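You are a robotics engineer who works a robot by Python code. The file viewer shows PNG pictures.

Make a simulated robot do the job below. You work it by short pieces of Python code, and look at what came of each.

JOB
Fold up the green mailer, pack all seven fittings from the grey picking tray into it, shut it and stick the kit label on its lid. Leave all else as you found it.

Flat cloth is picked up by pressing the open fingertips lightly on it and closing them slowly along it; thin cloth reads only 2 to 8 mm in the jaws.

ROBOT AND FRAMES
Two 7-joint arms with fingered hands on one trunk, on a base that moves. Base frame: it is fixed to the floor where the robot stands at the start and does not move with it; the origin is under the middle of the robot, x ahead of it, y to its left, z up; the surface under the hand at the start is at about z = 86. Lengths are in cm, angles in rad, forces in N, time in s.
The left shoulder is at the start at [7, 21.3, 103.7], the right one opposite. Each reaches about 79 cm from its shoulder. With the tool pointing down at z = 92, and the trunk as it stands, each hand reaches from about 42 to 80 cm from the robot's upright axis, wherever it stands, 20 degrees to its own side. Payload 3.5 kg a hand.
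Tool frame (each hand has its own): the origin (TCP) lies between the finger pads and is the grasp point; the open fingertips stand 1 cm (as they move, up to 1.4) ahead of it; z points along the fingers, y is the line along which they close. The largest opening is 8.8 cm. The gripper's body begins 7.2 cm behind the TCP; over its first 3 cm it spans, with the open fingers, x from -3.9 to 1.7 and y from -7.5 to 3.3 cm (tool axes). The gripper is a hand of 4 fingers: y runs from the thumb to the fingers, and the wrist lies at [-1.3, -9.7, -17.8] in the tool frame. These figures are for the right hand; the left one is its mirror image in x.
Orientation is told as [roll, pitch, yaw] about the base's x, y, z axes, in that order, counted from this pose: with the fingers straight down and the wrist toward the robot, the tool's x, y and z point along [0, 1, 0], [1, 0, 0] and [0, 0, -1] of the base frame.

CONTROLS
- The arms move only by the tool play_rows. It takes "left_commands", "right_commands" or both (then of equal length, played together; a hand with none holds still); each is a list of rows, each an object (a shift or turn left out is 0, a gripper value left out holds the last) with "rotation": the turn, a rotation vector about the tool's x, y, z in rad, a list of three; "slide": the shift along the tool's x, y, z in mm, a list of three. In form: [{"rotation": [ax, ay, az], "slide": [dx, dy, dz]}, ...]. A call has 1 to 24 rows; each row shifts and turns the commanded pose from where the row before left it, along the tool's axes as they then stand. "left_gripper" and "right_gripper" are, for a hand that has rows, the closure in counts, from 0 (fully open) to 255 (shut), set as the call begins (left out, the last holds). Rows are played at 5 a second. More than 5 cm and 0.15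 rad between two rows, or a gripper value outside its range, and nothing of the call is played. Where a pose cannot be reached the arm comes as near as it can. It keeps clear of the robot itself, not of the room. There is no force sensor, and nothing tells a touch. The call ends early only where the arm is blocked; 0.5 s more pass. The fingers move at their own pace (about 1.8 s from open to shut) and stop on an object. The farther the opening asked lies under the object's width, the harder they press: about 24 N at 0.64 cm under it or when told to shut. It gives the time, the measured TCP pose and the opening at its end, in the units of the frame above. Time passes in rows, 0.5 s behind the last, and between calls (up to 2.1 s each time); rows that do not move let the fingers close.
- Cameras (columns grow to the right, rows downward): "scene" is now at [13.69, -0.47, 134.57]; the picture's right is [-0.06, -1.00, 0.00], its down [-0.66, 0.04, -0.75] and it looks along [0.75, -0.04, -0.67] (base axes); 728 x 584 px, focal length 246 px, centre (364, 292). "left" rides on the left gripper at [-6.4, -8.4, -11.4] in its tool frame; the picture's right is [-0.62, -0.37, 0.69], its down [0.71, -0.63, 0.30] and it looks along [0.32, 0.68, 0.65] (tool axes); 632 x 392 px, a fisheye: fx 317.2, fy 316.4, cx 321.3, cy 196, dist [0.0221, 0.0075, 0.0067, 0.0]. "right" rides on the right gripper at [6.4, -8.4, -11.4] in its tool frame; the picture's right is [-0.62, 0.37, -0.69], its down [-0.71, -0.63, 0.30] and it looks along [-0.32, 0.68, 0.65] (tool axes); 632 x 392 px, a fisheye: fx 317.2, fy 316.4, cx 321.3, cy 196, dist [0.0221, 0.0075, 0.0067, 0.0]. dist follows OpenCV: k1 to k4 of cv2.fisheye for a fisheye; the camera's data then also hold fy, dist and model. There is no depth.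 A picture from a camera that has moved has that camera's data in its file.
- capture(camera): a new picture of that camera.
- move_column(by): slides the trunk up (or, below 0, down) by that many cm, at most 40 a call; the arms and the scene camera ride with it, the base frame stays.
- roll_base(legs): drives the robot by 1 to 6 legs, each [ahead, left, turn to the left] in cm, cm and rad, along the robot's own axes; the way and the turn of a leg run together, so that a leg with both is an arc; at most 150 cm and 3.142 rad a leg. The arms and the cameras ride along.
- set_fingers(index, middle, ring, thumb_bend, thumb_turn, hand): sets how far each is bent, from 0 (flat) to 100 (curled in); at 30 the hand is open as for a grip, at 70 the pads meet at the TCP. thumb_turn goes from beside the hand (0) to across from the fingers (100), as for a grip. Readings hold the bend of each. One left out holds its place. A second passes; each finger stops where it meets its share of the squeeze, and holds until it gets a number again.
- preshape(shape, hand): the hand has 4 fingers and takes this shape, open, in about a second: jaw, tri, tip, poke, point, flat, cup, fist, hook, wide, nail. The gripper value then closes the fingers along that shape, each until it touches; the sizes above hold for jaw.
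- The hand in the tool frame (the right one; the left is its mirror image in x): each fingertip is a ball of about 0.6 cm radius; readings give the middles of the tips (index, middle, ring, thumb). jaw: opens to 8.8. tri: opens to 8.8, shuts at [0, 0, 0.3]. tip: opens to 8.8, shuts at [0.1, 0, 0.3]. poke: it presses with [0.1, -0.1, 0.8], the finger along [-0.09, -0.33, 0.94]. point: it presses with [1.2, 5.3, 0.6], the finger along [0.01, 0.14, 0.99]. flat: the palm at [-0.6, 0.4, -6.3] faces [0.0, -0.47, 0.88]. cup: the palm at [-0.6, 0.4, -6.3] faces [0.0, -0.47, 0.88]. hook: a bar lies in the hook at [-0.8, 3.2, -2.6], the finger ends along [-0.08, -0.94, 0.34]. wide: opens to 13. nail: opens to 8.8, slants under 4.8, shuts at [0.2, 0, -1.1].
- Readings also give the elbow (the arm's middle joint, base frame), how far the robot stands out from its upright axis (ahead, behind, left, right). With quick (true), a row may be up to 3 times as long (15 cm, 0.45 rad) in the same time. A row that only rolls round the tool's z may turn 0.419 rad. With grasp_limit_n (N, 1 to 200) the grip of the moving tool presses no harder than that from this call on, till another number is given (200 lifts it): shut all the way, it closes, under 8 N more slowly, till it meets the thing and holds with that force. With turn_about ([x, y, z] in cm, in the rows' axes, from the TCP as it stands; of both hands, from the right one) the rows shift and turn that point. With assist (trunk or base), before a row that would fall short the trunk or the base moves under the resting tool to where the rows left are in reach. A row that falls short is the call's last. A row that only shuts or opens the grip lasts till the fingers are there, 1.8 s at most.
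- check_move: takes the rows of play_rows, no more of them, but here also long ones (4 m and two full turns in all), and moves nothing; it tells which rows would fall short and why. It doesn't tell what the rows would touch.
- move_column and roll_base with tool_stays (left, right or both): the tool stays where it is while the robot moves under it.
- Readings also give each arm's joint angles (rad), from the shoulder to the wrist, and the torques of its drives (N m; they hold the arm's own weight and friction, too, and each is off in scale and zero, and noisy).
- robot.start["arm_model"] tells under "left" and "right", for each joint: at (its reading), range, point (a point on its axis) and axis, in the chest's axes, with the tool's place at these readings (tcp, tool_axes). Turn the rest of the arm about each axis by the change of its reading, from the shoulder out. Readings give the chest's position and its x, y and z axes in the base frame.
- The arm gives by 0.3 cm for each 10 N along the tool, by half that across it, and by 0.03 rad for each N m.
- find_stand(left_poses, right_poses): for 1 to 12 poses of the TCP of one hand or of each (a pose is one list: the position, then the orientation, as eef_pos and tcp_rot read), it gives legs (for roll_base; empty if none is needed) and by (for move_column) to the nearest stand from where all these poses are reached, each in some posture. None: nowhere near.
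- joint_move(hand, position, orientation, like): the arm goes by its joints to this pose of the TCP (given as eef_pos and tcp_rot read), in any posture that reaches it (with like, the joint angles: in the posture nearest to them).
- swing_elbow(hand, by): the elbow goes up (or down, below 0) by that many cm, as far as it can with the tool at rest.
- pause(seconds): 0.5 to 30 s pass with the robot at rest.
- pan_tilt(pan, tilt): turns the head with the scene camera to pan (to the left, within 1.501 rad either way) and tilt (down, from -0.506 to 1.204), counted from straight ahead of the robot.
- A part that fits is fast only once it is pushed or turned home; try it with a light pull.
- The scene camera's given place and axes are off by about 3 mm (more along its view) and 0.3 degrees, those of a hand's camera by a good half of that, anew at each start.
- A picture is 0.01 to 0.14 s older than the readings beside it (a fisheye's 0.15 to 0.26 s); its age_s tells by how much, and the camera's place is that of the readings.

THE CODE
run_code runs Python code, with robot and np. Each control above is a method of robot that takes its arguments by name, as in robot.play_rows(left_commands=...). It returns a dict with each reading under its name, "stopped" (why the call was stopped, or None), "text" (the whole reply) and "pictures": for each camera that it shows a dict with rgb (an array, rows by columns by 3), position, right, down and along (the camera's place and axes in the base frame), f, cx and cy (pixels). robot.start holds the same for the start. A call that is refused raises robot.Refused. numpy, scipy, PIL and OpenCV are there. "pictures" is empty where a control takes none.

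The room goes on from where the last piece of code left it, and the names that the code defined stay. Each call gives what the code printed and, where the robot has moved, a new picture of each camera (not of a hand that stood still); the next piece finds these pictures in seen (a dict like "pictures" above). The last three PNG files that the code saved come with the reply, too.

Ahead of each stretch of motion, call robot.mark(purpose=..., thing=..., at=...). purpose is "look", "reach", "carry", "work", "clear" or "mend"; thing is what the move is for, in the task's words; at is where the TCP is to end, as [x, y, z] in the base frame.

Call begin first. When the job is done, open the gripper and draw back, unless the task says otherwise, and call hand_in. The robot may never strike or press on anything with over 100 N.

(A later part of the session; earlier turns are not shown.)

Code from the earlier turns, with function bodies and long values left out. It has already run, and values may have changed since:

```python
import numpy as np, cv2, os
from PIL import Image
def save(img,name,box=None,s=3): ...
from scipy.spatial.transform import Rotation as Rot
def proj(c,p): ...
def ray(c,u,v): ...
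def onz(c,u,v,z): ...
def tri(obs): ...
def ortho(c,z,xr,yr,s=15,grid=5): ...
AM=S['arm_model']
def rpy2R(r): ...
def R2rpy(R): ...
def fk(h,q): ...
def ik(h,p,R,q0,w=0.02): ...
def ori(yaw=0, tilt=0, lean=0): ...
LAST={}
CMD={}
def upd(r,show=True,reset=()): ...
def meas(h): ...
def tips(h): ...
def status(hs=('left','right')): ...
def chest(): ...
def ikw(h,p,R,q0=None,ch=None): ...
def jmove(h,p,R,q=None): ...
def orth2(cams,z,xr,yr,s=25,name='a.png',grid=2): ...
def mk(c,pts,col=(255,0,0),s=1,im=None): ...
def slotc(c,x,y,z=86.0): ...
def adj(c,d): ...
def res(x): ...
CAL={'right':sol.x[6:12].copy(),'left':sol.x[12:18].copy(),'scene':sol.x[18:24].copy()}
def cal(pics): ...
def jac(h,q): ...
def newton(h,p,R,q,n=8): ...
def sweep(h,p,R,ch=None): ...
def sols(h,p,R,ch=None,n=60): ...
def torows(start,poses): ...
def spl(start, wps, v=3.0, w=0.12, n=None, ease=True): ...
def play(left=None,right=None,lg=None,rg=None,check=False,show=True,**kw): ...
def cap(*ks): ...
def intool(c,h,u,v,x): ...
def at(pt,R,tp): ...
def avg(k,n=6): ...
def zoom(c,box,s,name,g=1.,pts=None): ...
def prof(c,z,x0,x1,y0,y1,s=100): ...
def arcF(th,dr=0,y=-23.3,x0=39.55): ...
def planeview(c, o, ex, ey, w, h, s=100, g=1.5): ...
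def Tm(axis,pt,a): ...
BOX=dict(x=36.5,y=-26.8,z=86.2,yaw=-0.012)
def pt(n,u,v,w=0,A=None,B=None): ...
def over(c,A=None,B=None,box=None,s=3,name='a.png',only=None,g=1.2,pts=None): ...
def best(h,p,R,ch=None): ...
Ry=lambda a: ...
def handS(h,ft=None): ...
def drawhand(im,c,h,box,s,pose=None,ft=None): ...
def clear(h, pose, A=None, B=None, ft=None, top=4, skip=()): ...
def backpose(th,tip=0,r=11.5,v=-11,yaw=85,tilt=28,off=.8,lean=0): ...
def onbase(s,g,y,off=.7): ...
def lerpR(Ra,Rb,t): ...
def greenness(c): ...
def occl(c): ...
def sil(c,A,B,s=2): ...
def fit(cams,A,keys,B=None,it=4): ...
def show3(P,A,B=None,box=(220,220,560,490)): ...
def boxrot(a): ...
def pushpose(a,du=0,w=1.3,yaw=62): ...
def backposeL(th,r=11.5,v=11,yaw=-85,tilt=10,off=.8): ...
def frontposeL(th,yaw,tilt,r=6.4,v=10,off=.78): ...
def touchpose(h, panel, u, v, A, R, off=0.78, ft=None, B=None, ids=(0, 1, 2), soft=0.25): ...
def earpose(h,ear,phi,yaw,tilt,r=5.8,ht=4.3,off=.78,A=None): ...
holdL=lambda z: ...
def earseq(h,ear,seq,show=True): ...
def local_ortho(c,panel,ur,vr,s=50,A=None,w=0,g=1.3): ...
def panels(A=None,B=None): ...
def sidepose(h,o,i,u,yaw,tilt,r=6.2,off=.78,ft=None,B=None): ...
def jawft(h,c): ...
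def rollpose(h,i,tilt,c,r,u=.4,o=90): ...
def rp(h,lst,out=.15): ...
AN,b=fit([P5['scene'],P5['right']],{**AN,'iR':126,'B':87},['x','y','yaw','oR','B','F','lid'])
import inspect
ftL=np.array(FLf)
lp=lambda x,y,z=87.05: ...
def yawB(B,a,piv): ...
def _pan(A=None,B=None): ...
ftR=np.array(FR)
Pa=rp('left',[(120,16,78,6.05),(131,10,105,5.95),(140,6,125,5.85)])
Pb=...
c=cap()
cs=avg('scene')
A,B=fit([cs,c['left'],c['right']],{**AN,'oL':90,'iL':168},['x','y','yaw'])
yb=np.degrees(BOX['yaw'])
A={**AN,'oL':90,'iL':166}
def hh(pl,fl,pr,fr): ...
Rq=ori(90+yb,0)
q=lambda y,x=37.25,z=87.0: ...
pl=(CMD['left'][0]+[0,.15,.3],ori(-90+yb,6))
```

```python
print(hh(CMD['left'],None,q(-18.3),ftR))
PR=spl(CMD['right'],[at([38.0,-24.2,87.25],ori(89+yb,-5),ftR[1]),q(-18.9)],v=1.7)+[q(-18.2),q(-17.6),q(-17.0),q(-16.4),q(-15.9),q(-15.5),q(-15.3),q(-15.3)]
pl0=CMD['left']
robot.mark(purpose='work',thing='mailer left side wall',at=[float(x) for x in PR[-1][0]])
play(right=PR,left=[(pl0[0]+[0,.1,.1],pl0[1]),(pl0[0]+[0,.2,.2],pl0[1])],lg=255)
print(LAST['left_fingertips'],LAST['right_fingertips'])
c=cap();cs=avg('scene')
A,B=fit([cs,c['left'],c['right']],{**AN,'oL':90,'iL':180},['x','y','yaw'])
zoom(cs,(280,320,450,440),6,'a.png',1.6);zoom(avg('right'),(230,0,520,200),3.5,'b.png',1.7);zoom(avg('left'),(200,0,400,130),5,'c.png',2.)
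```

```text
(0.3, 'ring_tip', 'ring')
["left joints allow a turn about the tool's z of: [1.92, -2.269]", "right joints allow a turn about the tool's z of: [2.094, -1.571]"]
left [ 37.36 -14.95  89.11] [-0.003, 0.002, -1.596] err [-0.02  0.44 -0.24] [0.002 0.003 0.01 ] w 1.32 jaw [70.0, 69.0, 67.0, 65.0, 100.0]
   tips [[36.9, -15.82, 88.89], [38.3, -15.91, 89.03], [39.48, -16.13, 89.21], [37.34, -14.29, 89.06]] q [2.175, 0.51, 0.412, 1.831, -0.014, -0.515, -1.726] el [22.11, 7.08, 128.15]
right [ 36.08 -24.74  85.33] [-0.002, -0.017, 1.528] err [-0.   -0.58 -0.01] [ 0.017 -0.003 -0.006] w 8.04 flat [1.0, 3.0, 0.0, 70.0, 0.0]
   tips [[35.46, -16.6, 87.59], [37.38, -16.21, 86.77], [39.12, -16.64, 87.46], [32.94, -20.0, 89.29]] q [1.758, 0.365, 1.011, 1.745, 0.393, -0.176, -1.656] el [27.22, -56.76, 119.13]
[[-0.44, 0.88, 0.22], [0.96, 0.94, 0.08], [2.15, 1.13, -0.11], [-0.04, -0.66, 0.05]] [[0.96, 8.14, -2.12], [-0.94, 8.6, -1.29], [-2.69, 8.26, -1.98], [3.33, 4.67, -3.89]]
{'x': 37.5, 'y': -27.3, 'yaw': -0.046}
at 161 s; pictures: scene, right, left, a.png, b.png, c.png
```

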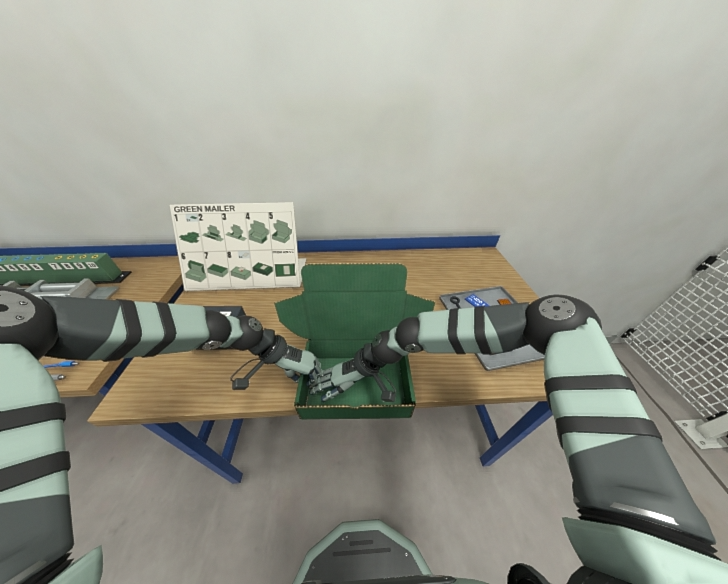

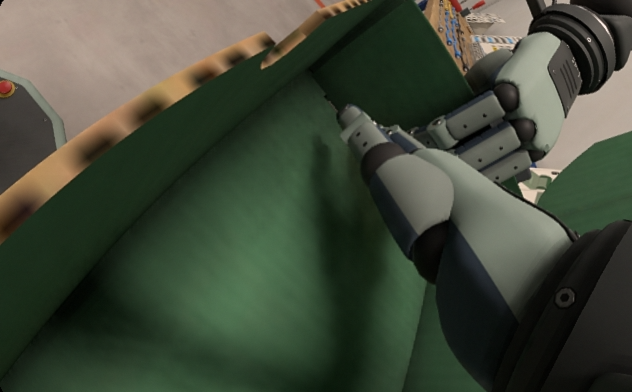

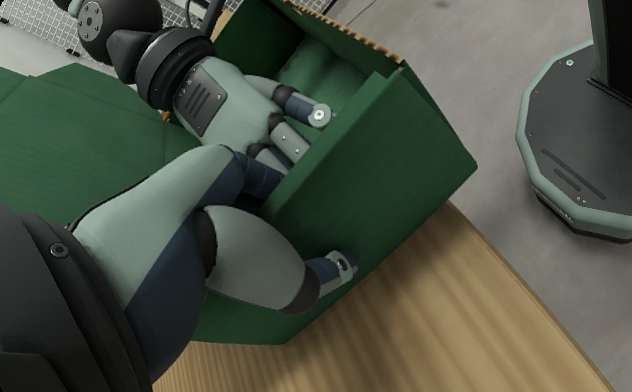

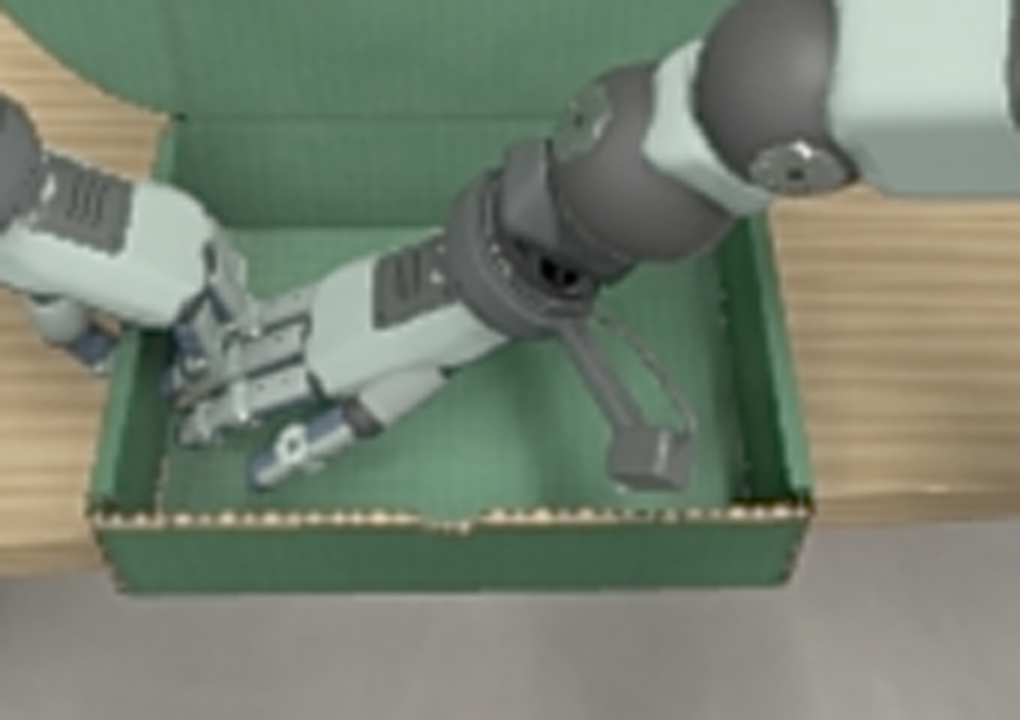

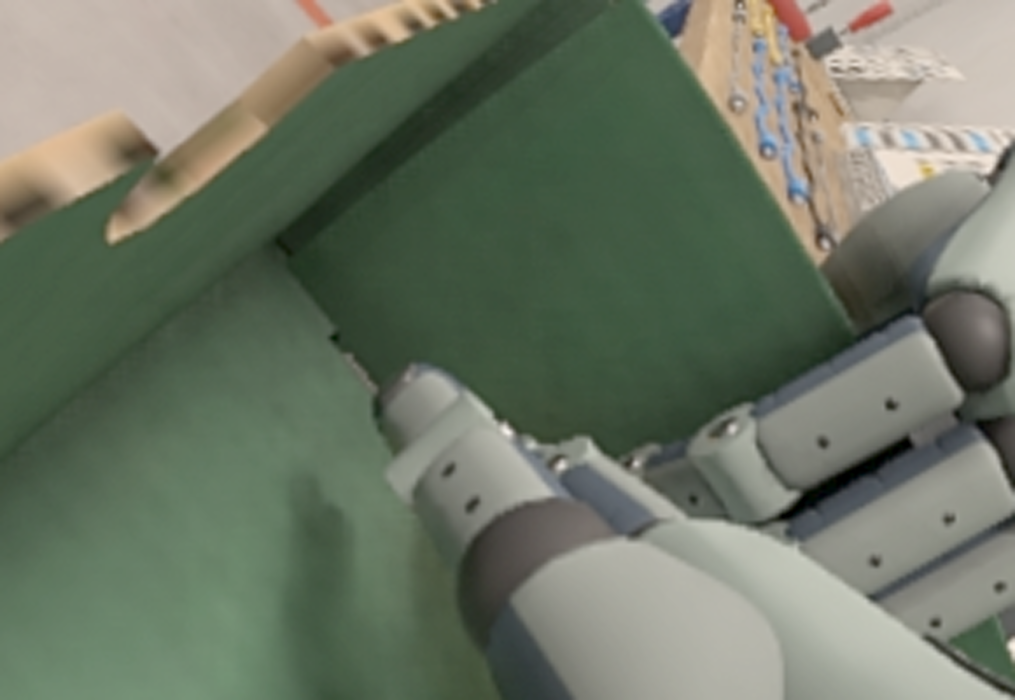

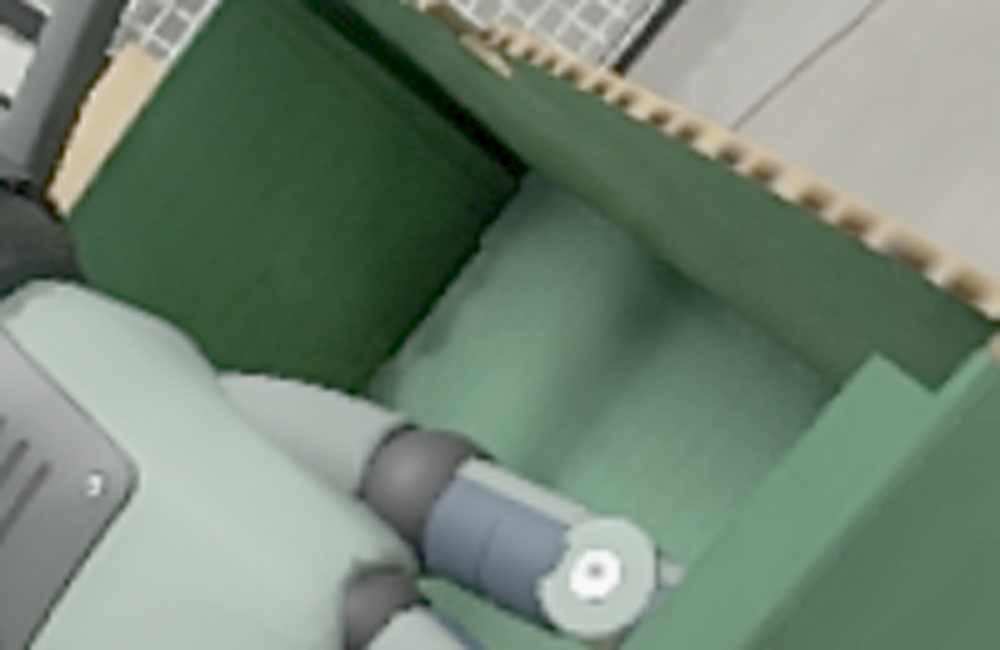

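```python
BOX.update(B);AN.update(oL=90,iL=180,eFL=90,eBL=90)
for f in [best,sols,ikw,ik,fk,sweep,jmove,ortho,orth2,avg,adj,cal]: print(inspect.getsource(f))
c0=adj(robot.start['pictures']['scene'],CAL['scene'])
im=ortho(c0,86.5,(36,78),(-93,-55),s=22,grid=5);Image.fromarray(im).save('a.png')
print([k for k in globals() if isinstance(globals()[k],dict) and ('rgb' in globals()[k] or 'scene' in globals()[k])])
```

```text
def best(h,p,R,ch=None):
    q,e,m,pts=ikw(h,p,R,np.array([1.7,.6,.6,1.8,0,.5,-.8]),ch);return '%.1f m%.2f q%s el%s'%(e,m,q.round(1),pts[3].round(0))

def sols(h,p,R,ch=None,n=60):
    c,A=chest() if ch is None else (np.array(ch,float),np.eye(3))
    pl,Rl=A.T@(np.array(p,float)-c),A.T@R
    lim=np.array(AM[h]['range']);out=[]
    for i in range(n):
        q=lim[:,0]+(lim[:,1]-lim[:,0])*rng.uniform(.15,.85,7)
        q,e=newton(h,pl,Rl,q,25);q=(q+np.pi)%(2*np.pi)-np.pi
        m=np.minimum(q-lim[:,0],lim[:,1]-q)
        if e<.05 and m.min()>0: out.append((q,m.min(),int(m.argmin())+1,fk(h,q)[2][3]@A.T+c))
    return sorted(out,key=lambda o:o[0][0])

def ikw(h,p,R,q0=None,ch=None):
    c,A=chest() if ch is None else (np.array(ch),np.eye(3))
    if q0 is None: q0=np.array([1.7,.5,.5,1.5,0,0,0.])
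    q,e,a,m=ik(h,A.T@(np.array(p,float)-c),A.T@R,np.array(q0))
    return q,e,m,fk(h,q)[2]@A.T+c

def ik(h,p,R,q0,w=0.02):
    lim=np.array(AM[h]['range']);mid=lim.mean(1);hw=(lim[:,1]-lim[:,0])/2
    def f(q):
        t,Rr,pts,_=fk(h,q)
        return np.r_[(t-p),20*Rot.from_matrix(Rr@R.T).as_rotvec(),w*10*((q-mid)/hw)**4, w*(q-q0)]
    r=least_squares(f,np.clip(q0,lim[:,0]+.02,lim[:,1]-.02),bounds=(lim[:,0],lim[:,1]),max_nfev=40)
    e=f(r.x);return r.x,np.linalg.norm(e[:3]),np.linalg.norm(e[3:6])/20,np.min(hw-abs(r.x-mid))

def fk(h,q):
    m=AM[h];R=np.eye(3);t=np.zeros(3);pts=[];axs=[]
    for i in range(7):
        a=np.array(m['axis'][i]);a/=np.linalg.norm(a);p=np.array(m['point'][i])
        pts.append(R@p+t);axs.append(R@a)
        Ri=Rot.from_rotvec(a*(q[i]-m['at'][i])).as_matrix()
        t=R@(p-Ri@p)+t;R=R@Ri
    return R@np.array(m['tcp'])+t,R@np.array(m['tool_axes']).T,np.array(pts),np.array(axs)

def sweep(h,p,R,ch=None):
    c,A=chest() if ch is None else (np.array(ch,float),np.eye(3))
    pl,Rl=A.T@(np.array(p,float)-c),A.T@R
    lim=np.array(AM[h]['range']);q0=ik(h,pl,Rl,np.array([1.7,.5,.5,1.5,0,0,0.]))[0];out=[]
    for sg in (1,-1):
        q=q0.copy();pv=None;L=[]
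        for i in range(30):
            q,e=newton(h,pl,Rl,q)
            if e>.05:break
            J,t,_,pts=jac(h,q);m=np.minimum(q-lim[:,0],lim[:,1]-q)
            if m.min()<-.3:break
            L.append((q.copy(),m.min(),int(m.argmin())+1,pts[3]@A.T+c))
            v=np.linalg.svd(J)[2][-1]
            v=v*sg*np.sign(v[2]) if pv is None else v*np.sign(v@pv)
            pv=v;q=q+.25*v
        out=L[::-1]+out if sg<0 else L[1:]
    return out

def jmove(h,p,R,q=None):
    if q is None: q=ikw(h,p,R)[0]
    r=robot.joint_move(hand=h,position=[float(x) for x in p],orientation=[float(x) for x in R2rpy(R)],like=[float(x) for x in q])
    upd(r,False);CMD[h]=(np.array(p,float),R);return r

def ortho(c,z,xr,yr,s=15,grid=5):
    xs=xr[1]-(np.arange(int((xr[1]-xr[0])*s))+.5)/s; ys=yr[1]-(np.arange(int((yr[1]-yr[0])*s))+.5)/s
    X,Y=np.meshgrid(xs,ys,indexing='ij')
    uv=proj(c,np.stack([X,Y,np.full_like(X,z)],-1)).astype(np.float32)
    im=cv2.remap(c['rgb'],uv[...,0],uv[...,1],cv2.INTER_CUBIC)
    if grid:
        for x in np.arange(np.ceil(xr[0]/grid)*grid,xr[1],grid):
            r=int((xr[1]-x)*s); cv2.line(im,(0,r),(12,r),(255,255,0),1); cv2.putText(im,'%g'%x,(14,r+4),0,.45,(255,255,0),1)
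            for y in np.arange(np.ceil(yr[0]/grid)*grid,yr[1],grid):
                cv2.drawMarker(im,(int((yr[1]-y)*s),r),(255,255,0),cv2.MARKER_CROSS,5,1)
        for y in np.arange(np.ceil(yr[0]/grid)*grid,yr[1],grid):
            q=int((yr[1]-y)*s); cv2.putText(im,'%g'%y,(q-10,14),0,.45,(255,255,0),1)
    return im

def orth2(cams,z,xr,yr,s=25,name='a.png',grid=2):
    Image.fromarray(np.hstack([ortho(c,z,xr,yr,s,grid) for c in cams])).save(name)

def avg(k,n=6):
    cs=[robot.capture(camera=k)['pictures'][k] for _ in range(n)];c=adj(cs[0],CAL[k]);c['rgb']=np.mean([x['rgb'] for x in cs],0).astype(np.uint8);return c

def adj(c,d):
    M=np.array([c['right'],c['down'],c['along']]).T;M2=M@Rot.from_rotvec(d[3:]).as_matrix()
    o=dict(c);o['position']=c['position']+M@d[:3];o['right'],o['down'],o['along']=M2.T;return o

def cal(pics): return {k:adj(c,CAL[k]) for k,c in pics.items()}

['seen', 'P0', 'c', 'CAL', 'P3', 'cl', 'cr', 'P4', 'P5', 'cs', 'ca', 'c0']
at 161 s; pictures: a.png
```

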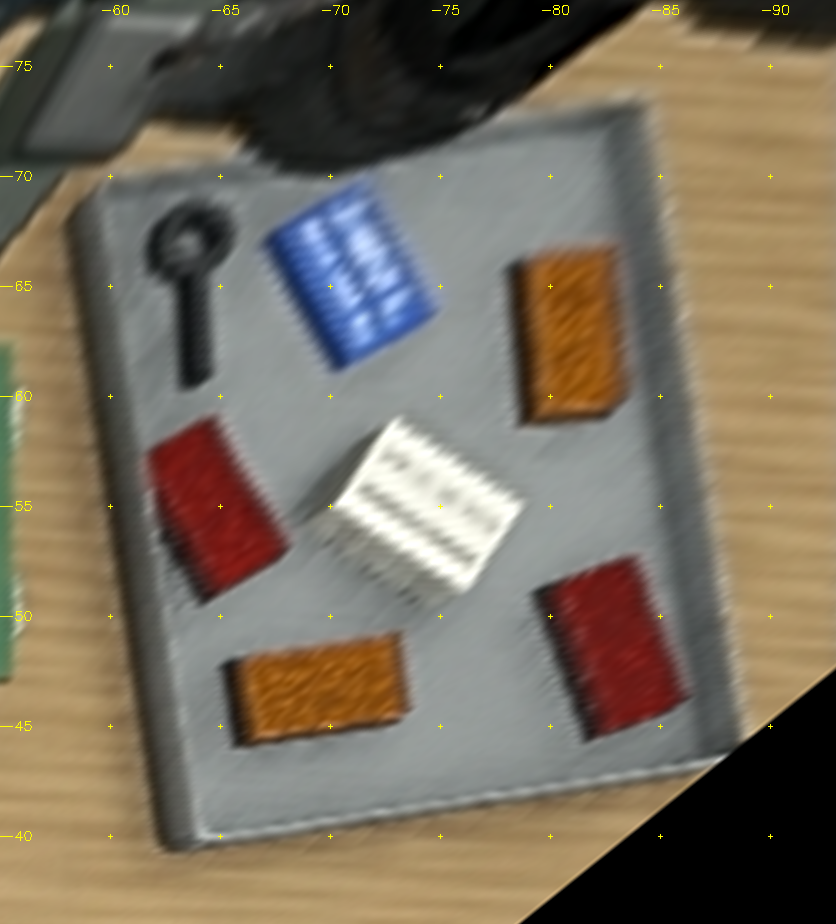

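```python
print(AM['right']['range']);pts=fk('right',np.array(LAST['right_joint angles']))[2];print(pts.round(1),np.linalg.norm(pts[3]-pts[1]),np.linalg.norm(pts[5]-pts[3]))
def marg(h,p,R,base,cz,hd=0):
    Rz=Rot.from_euler('z',hd).as_matrix();pl=Rz.T@(np.array(p,float)-[base[0],base[1],cz]);Rl=Rz.T@R
    bb=None
    for q0 in ([1.7,.5,.5,1.5,0,0,-1.],[1.0,.8,1.,1.,0,0,0.]):
        q,e,a,m=ik(h,pl,Rl,np.array(q0))
        s=(e>.15 or a>.02,-m)
        if bb is None or s<bb[0]: bb=(s,q,e,m)
    return ('X%.0f'%bb[2]) if bb[0][0] else '%.2f'%bb[3]
G={'key90':([63.5,-63.8,87.3],ori(90)),'pl118':([65.5,-71,87.3],ori(118)),'pl-62':([65.5,-71,87.3],ori(-62)),'or92':([63,-81,87.3],ori(92)),'or2':([63,-81,87.3],ori(2)),'red27':([55,-65,87.3],ori(27)),
'scr-35':([55,-74.5,87.5],ori(-35)),'or7':([46.7,-70,87.3],ori(7)),'red110':([48.5,-83,87.3],ori(110)),'red20':([48.5,-83,87.3],ori(20)),
'boxL0':([49,-20,87.3],ori(0)),'boxL45':([49,-20,87.3],ori(45)),'boxL90':([49,-21,87.3],ori(90)),'boxLup':([49,-21,97],ori(45)),'boxR0':([49,-35,87.3],ori(0))}
for base,cz in [((4,-42),115.6),((4,-42),105),((8,-45),115.6),((8,-48),110)]:
    print(base,cz,{k:marg('right',*v,base,cz) for k,v in G.items()})
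```

```text
[[-1.15192, 2.96706], [-0.40143, 2.56563], [-2.56563, 2.56563], [0.03491, 2.51327], [-1.46608, 1.46608], [-2.00713, 2.00713], [-3.00197, 3.00197]]
[[  6.8 -14.5   0. ]
 [  6.8 -21.3   0. ]
 [ 14.9 -24.5   1.6]
 [ 35.  -29.5   3.9]
 [ 42.9 -11.5  -6.7]
 [ 44.4  -7.3 -12.3]
 [ 44.6  -3.9 -16.7]] 29.649329621062385 29.115624757876265
(4, -42) 115.6 {'key90': '0.79', 'pl118': 'X2', 'pl-62': '0.47', 'or92': 'X1', 'or2': '1.00', 'red27': '0.61', 'scr-35': '0.59', 'or7': '0.25', 'red110': '0.65', 'red20': '0.66', 'boxL0': 'X0', 'boxL45': '0.16', 'boxL90': '0.19', 'boxLup': '0.17', 'boxR0': '0.17'}
(4, -42) 105 {'key90': '0.80', 'pl118': 'X2', 'pl-62': '0.47', 'or92': 'X1', 'or2': '0.67', 'red27': '0.56', 'scr-35': '0.49', 'or7': '0.18', 'red110': '0.55', 'red20': '0.33', 'boxL0': 'X2', 'boxL45': '0.14', 'boxL90': '0.22', 'boxLup': '0.16', 'boxR0': '0.22'}
(8, -45) 115.6 {'key90': '0.83', 'pl118': '0.39', 'pl-62': '0.46', 'or92': '0.68', 'or2': '0.84', 'red27': '0.42', 'scr-35': '0.40', 'or7': '0.08', 'red110': '0.62', 'red20': '0.45', 'boxL0': 'X1', 'boxL45': '0.06', 'boxL90': '0.14', 'boxLup': '0.07', 'boxR0': '0.05'}
(8, -48) 110 {'key90': '0.87', 'pl118': '0.46', 'pl-62': '0.39', 'or92': '0.76', 'or2': '0.69', 'red27': '0.36', 'scr-35': '0.34', 'or7': 'X0', 'red110': '0.61', 'red20': '0.32', 'boxL0': 'X4', 'boxL45': 'X1', 'boxL90': '0.03', 'boxLup': 'X0', 'boxR0': '0.00'}
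at 161 s; pictures: none, as the robot has not moved
```

```python
def G2(bx,by):
    o={}
    for h,s,ft in (('right',-1,ftR),('left',1,ftL)):
        o[h+'d0']=(h,)+at([bx+10,by+s*17.7,106],ori(-s*35,15),ft[0])
        o[h+'d1']=(h,)+at([bx+4,by+s*12.3,105],ori(-s*50,15),ft[0])
        o[h+'d2']=(h,)+at([bx-4,by+s*12.3,97],ori(-s*50,15),ft[0])
        o[h+'t0']=(h,[bx-5,by+s*3,104],ori(0,-15));o[h+'t1']=(h,[bx-3,by+s*3,99],ori(0,20))
        o[h+'b']=(h,)+at([bx+9.2,by+s*2,93.5],ori(-s*85,0),ft[1])
    o['lab']=('left',[49,13,93.3],ori(0,60));o['lab2']=('left',[bx-5,by,95],ori(0,45));o['lab3']=('left',[49,13,93.3],ori(30,45))
    return o
for base,cz,bx in [((3,-43),115.6,51),((3,-43),127,51),((-3,-30),120,51),((-3,-30),127,51)]:
    print(base,cz,bx,{k:marg(*v,base,cz) for k,v in G2(bx,-27.5).items()})
```

```text
(3, -43) 115.6 51 {'rightd0': '0.49', 'rightd1': '0.42', 'rightd2': '0.15', 'rightt0': '0.10', 'rightt1': '0.06', 'rightb': '0.51', 'leftd0': '0.68', 'leftd1': '0.64', 'leftd2': '0.51', 'leftt0': '0.38', 'leftt1': 'X0', 'leftb': '0.93', 'lab': '0.63', 'lab2': 'X1', 'lab3': '0.60'}
(3, -43) 127 51 {'rightd0': '0.54', 'rightd1': '0.48', 'rightd2': '0.35', 'rightt0': '0.08', 'rightt1': '0.26', 'rightb': '0.44', 'leftd0': '0.91', 'leftd1': '0.80', 'leftd2': '0.69', 'leftt0': '0.33', 'leftt1': '0.14', 'leftb': '0.89', 'lab': '0.25', 'lab2': '0.02', 'lab3': '0.40'}
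(-3, -30) 120 51 {'rightd0': '0.78', 'rightd1': '0.68', 'rightd2': '0.41', 'rightt0': '0.44', 'rightt1': '0.28', 'rightb': '0.60', 'leftd0': '0.84', 'leftd1': '0.73', 'leftd2': '0.47', 'leftt0': '0.54', 'leftt1': '0.41', 'leftb': '0.65', 'lab': '0.36', 'lab2': '0.21', 'lab3': '0.15'}
(-3, -30) 127 51 {'rightd0': '0.82', 'rightd1': '0.73', 'rightd2': '0.56', 'rightt0': '0.43', 'rightt1': '0.48', 'rightb': '0.52', 'leftd0': '0.88', 'leftd1': '0.78', 'leftd2': '0.61', 'leftt0': '0.57', 'leftt1': '0.38', 'leftb': '0.56', 'lab': '0.34', 'lab2': '0.22', 'lab3': '0.52'}
at 161 s; pictures: none, as the robot has not moved
```

```python
BOX.update(y=BOX['y']-.1)
pl,Rl=CMD['left']
PL=[(pl+[0,.3,0],Rl)]*2+spl((pl+[0,.3,0],Rl),[(pl+[0,.3,6.5],Rl),(np.array([34,-7,100.]),ori(-85,3)),(np.array([29,6,101.]),ori(-75,5))],v=3.6)
Rd=ori(58,0);cpt=pt('base',7.6,-.3,2.0)
W=[at([38.6,-22,88.2],ori(82,0),ftR[1]),at(cpt+[-1.6,.3,0],ori(62,0),ftR[2]),at(cpt+[0,0,0],Rd,ftR[2])]
p0=q(-17.0)
PR=[p0]+spl(p0,W,v=2.3,w=.1)
n0=len(PR)
PR+=spl(PR[-1],[at(cpt+[12.5,0,0],Rd,ftR[2])],v=2.2)
print(len(PL),n0,len(PR))
for k in range(len(PR)):
    dx=max(0,(PR[k][0]+Rd@ftR[2]-cpt)[0]) if k>=n0 else 0;Bk={**BOX,'x':BOX['x']+dx}
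    print(k,clear('right',PR[k],AN,Bk,ft=ftR,top=4,skip=('base',)),'|',clear('left',PL[min(k,len(PL)-1)],AN,Bk,ft=jawft('left',140),top=2))
play(left=PL,right=PR,check=True)
```

```text
13 9 16
0 middle_tip/table:0.4 middle_tip/iL-:1.2 cam/F+:1.5 middle_tip/eFL+:1.6 | palm/iL-:0.7 palm/oL+:0.9
1 middle_tip/table:0.9 cam/F+:2.0 cam/iR-:2.7 cam/oR+:3.0 | palm/iL-:0.7 palm/oL+:0.9
2 middle_tip/table:1.3 cam/iR-:2.3 cam/F+:2.5 cam/oR+:2.5 | thumb_tip/oL-:1.5 thumb_tip/eFL-:1.6
3 middle_tip/table:1.5 flange/iR-:1.7 flange/oR+:2.0 cam/iR-:2.2 | thumb_tip/oL-:1.5 index_tip/iL-:1.9
4 flange/iR-:1.0 flange/oR+:1.2 middle_tip/table:1.5 cam/iR-:2.2 | thumb_tip/oL-:1.9 index_tip/iL-:2.1
5 flange/iR-:0.5 flange/oR+:0.7 middle_tip/table:1.3 palm/iR-:1.8 | index_tip/iL-:2.4 middle_tip/iL-:2.4
6 flange/iR-:0.3 flange/oR+:0.4 middle_tip/table:1.2 palm/iR-:1.2 | index_tip/oL-:4.2 middle_tip/oL-:4.2
7 flange/iR-:0.3 flange/oR+:0.4 palm/iR-:1.0 middle_tip/table:1.2 | index_tip/oL-:6.7 middle_tip/oL-:6.8
8 ring_tip/B+:0.1 flange/iR-:0.3 flange/oR+:0.4 ring/B+:0.5 | index_tip/oL-:9.1 middle_tip/oL-:9.2
9 ring_tip/B+:0.1 flange/iR-:0.3 flange/oR+:0.4 ring/B+:0.5 | index_tip/oL-:11.5 middle/oL-:11.6
10 ring_tip/B+:0.1 flange/iR-:0.3 flange/oR+:0.4 ring/B+:0.5 | middle/oL-:13.9 middle_tip/table:13.9
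11 ring_tip/B+:0.1 flange/iR-:0.3 flange/oR+:0.4 ring/B+:0.5 | ring_tip/table:14.3 middle/oL-:16.4
12 ring_tip/B+:0.1 flange/iR-:0.3 flange/oR+:0.4 ring/B+:0.5 | ring_tip/table:14.3 middle/oL-:19.1
13 ring_tip/B+:0.1 flange/iR-:0.3 flange/oR+:0.4 ring/B+:0.5 | ring_tip/table:14.3 middle/oL-:19.8
14 ring_tip/B+:0.1 flange/iR-:0.3 flange/oR+:0.4 ring/B+:0.5 | ring_tip/table:14.3 middle/oL-:20.6
15 ring_tip/B+:0.1 flange/iR-:0.3 flange/oR+:0.4 ring/B+:0.5 | ring_tip/table:14.3 middle/oL-:21.3
every row is in reach
left fingertips at the last pose, as now bent (base frame): [[28.8, 5.1, 100.9], [30.1, 5.3, 101.0], [31.3, 5.6, 101.2], [28.8, 6.7, 100.8]]
right fingertips at the last pose, as now bent (base frame): [[54.3, -26.1, 88.2], [56.2, -26.7, 87.4], [57.5, -28.0, 88.1], [50.4, -27.7, 90.0]]
at 161 s; pictures: scene
```

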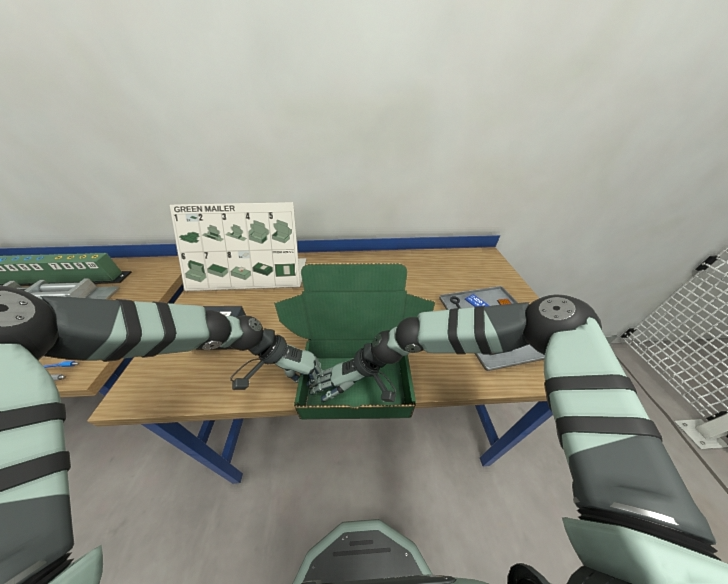

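```python
Rd=ori(58,-10);cpt=pt('base',7.6,-.3,2.3)
W=[at([38.6,-22,88.3],ori(82,-5),ftR[1]),at(cpt+[-1.6,.3,0],ori(62,-10),ftR[2]),at(cpt+[0,0,0],Rd,ftR[2])]
PR=[p0]+spl(p0,W,v=2.3,w=.1);n0=len(PR)
PD=spl(PR[-1],[at(cpt+[12.5,0,0],Rd,ftR[2])],v=2.2)
print([clear('right',x,AN,ft=ftR,top=3,skip=('base',)) for x in PR[3:]])
robot.mark(purpose='carry',thing='green mailer (fully onto the table)',at=[float(x) for x in PD[-1][0]])
play(left=PL,right=PR+PD,lg=140)
c=cap();cs=avg('scene')
A,B=fit([cs,c['left'],c['right']],AN,['x','y','yaw','B'],B={'x':BOX['x']+12.5})
show3(c,A,B);zoom(cs,(280,290,450,410),6,'c.png',1.6)
```

```text
['middle_tip/table:1.7 flange/iR-:3.4 flange/oR+:3.7', 'middle_tip/table:1.7 flange/iR-:3.1 flange/oR+:3.4', 'middle_tip/table:1.6 flange/iR-:3.0 flange/oR+:3.2', 'middle_tip/table:1.5 ring_tip/B+:2.4 ring/B+:2.7', 'middle_tip/table:1.4 ring_tip/B+:1.7 ring/B+:2.0', 'ring_tip/B+:0.1 ring/B+:0.5 middle_tip/table:1.4']
["left joints allow a turn about the tool's z of: [1.92, -1.396]", "right joints allow a turn about the tool's z of: [1.745, -0.873]"]
left [ 29.14   5.95 100.98] [-0.002, -0.085, -1.312] err [ 0.14 -0.05 -0.02] [ 0.002  0.003 -0.003] w 3.91 jaw [52.0, 52.0, 53.0, 51.0, 100.0]
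   tips [[29.32, 3.25, 100.86], [30.69, 3.77, 100.76], [31.97, 4.0, 101.23], [28.43, 8.52, 100.54]] q [2.976, 0.674, -0.545, 2.005, -0.333, -0.885, -1.74] el [5.21, 13.21, 136.95]
right [ 50.63 -33.68  88.  ] [-0.004, 0.173, 1.01] err [-0.12  0.06  0.06] [-0.001 -0.004 -0.002] w 8.04 flat [1.0, 1.0, 0.0, 70.0, 0.0]
   tips [[54.27, -26.07, 88.68], [56.05, -26.81, 87.79], [57.42, -28.03, 88.54], [50.6, -27.44, 91.01]] q [1.817, 0.274, 0.946, 1.241, 0.6, -0.361, -1.407] el [27.62, -54.36, 121.11]
{'x': 49.97, 'y': -27.38, 'yaw': -0.126, 'B': 87.1}
at 165 s; pictures: scene, right, left, a.png, b.png, c.png
```

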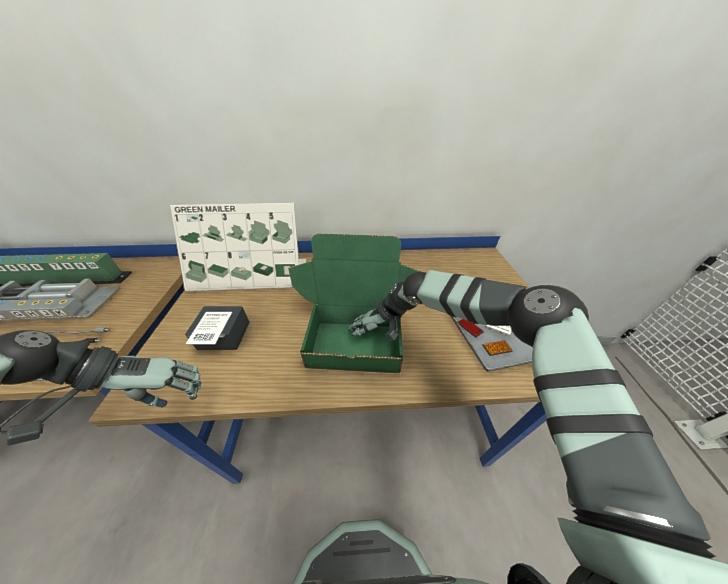

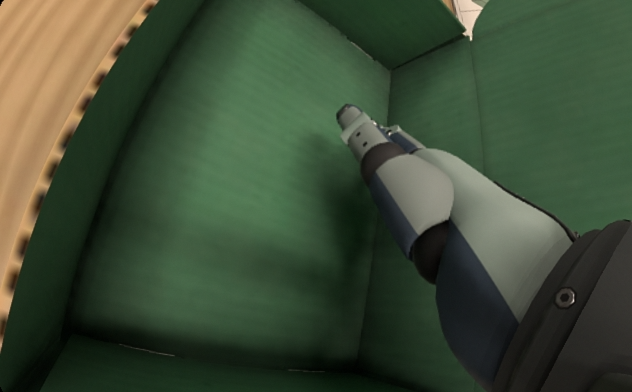

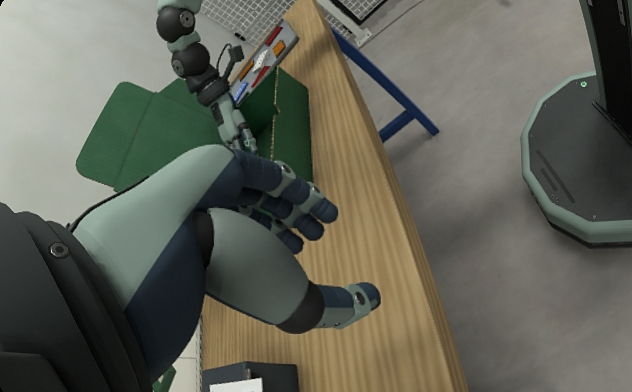

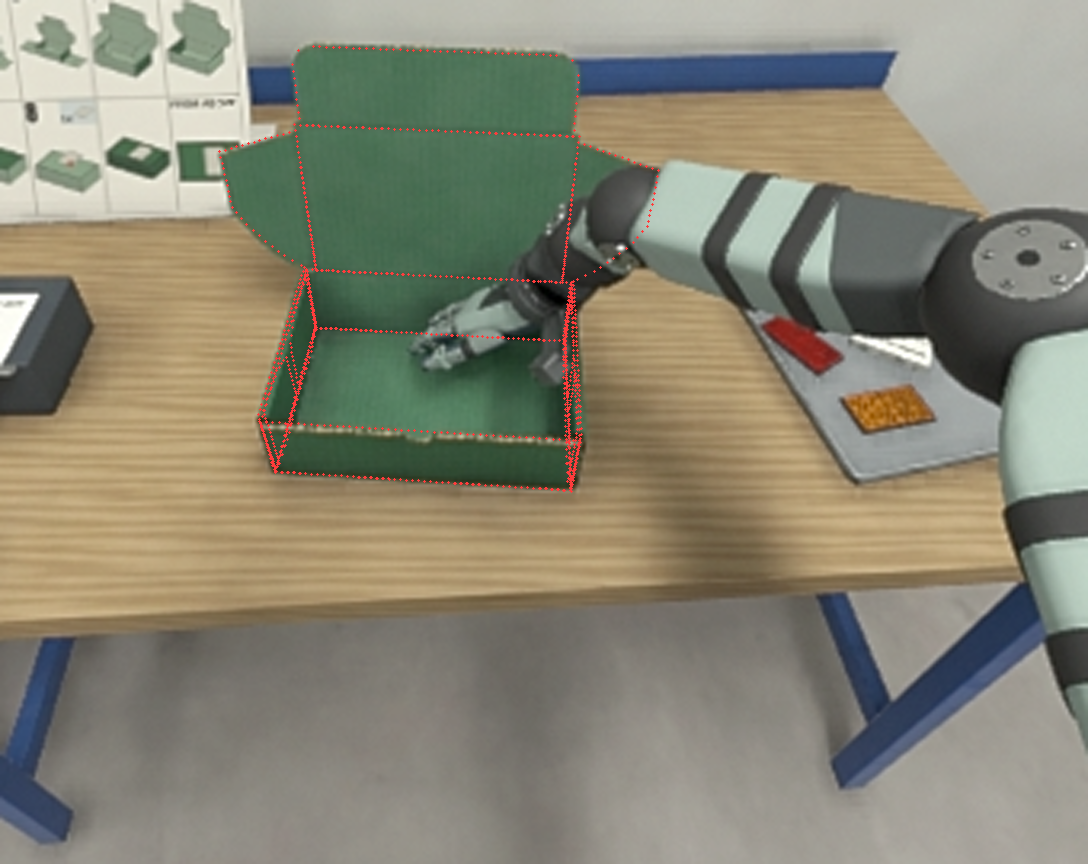

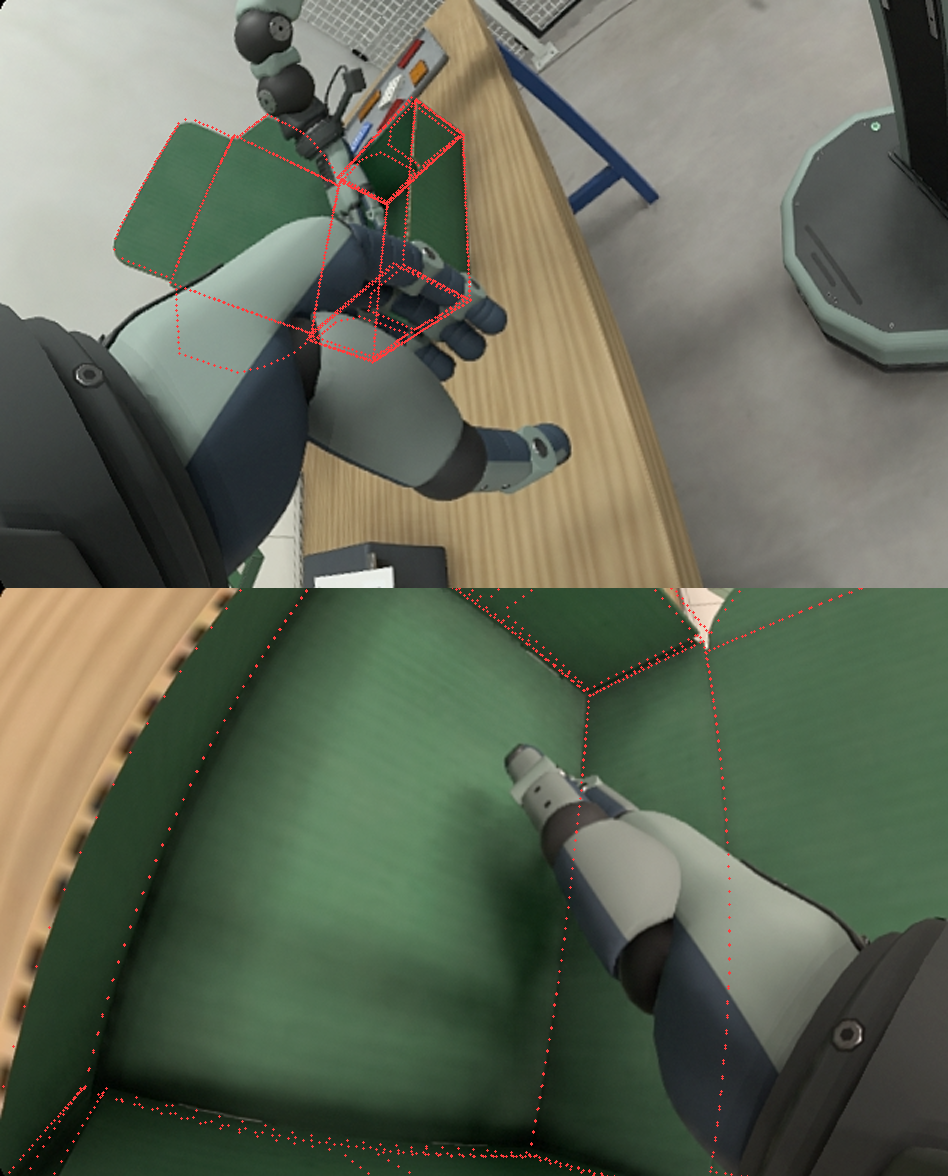

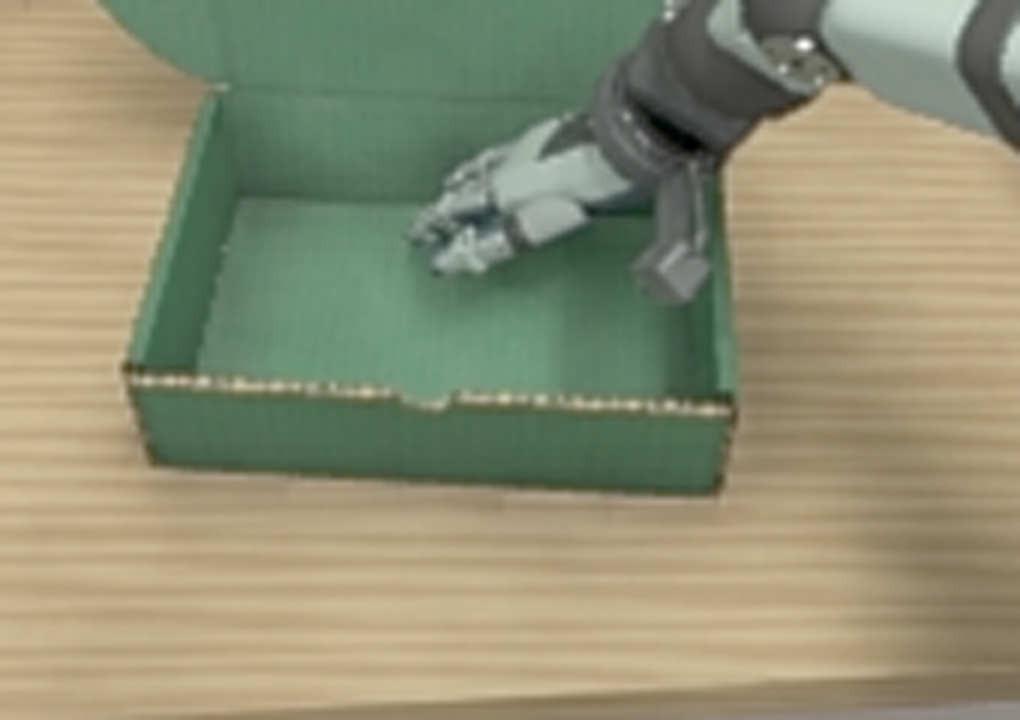

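```python
BOX.update(B);AN.update(B=87.1)
p,R=CMD['right']
W=[(p+[-1.2,-.6,3.5],ori(56,-8)),(np.array([46,-39,97.5]),ori(42,-3)),(np.array([42.5,-53,100.]),ori(15,0))]
PR=spl(CMD['right'],W,v=4,w=.14)
print([clear('right',x,AN,ft=ftR,top=2,skip=('base',)) for x in PR])
robot.mark(purpose='reach',thing='fittings in the picking tray',at=[53.5,-68.6,100.])
play(right=PR)
upd(robot.preshape(shape='tri',hand='right'),False)
print(LAST['right_fingertips'],LAST['robot x, y, heading'])
```

```text
['ring_tip/B+:0.8 ring/B+:1.1', 'ring_tip/B+:1.5 ring_tip/lid+:1.6', 'ring_tip/lid+:2.3 ring/lid+:2.7', 'ring_tip/lid+:3.1 ring/lid+:3.6', 'ring_tip/lid+:3.5 ring_tip/dR+:3.6', 'ring_tip/dR+:3.8 middle_tip/dR+:4.4', 'ring_tip/dR+:3.9 middle_tip/dR+:4.3', 'middle_tip/dR+:4.5 middle/dR+:5.3', 'middle_tip/dR+:6.4 index_tip/dR+:6.7']
["right joints allow a turn about the tool's z of: [4.363, -3.665]"]
right [ 42.71 -53.02  99.86] [-0.003, 0.006, 0.263] err [ 0.21 -0.02 -0.14] [-0.004  0.005  0.001] w 8.04 flat [1.0, 3.0, 0.0, 70.0, 0.0]
   tips [[50.33, -49.97, 101.93], [51.14, -51.63, 100.93], [51.33, -53.54, 101.79], [46.37, -48.57, 103.71]] q [2.265, 1.044, 0.981, 2.011, 0.948, 0.089, -0.892] el [13.11, -72.9, 125.34]
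[[0.67, 5.08, 0.16], [-0.66, 5.29, 0.43], [-2.08, -0.63, -4.1], [0.95, -4.3, 0.33]] [-8.02, -27.4, -0.002]
at 168 s; pictures: scene, right
```

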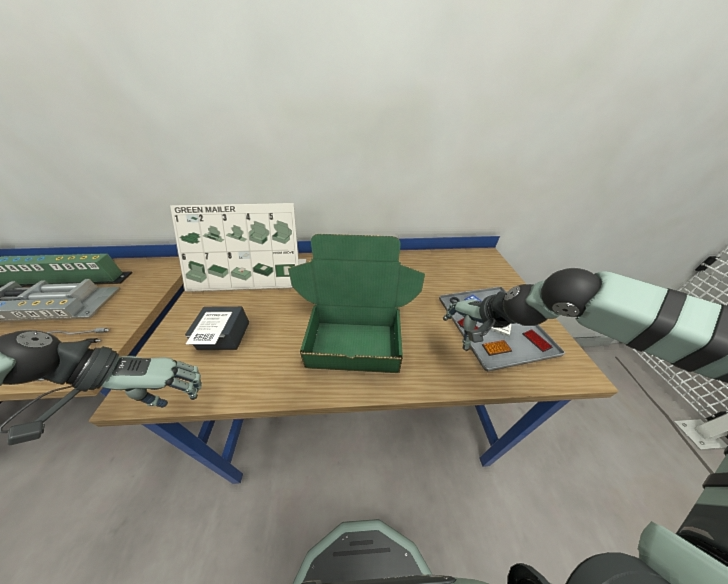

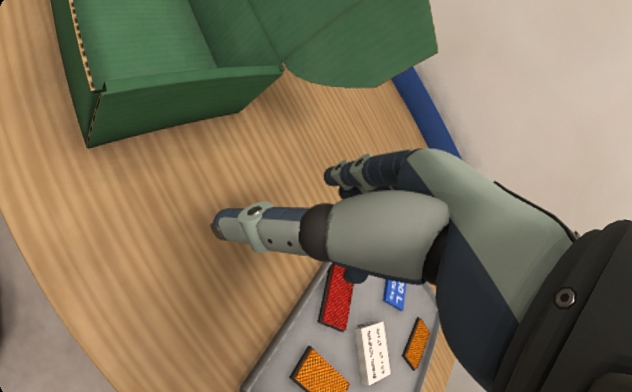

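```python
V1=avg('right');S1=avg('scene');Lv1=avg('left')
robot.mark(purpose='reach',thing='fittings in the picking tray',at=[53.5,-68.6,100.])
upd(robot.roll_base(legs=[[11,-15.6,0]]),reset=('left','right'))
print(LAST['robot x, y, heading'],LAST['chest position'])
V2=avg('right');S2=avg('scene')
zoom(V2,(0,0,632,392),2,'a.png',1.2)
orth2([V2,V1],86.4,(38,74),(-90,-57),s=20,name='b.png',grid=5)
```

```text
left [ 39.89  -9.7  100.99] [-0.002, -0.087, -1.308] err [0. 0. 0.] [0. 0. 0.] w 3.91 jaw [52.0, 52.0, 53.0, 51.0, 100.0]
   tips [[40.08, -12.4, 100.87], [41.45, -11.88, 100.78], [42.73, -11.64, 101.24], [39.17, -7.14, 100.55]] q [2.971, 0.675, -0.543, 2.004, -0.333, -0.883, -1.74] el [16.04, -1.91, 137.18]
right [ 53.88 -68.62  99.8 ] [0.003, 0.002, 0.265] err [0. 0. 0.] [0. 0. 0.] w 8.77 tri [30.0, 30.0, 95.0, 30.0, 97.0]
   tips [[58.42, -66.65, 99.53], [58.9, -68.04, 99.39], [53.87, -70.83, 104.51], [49.04, -69.96, 99.67]] q [2.265, 1.051, 0.981, 2.014, 0.944, 0.091, -0.895] el [23.89, -88.51, 125.41]
[3.04, -43.15, -0.002] [3.42, -43.03, 115.74]
at 170 s; pictures: scene, right, left, a.png, b.png
```

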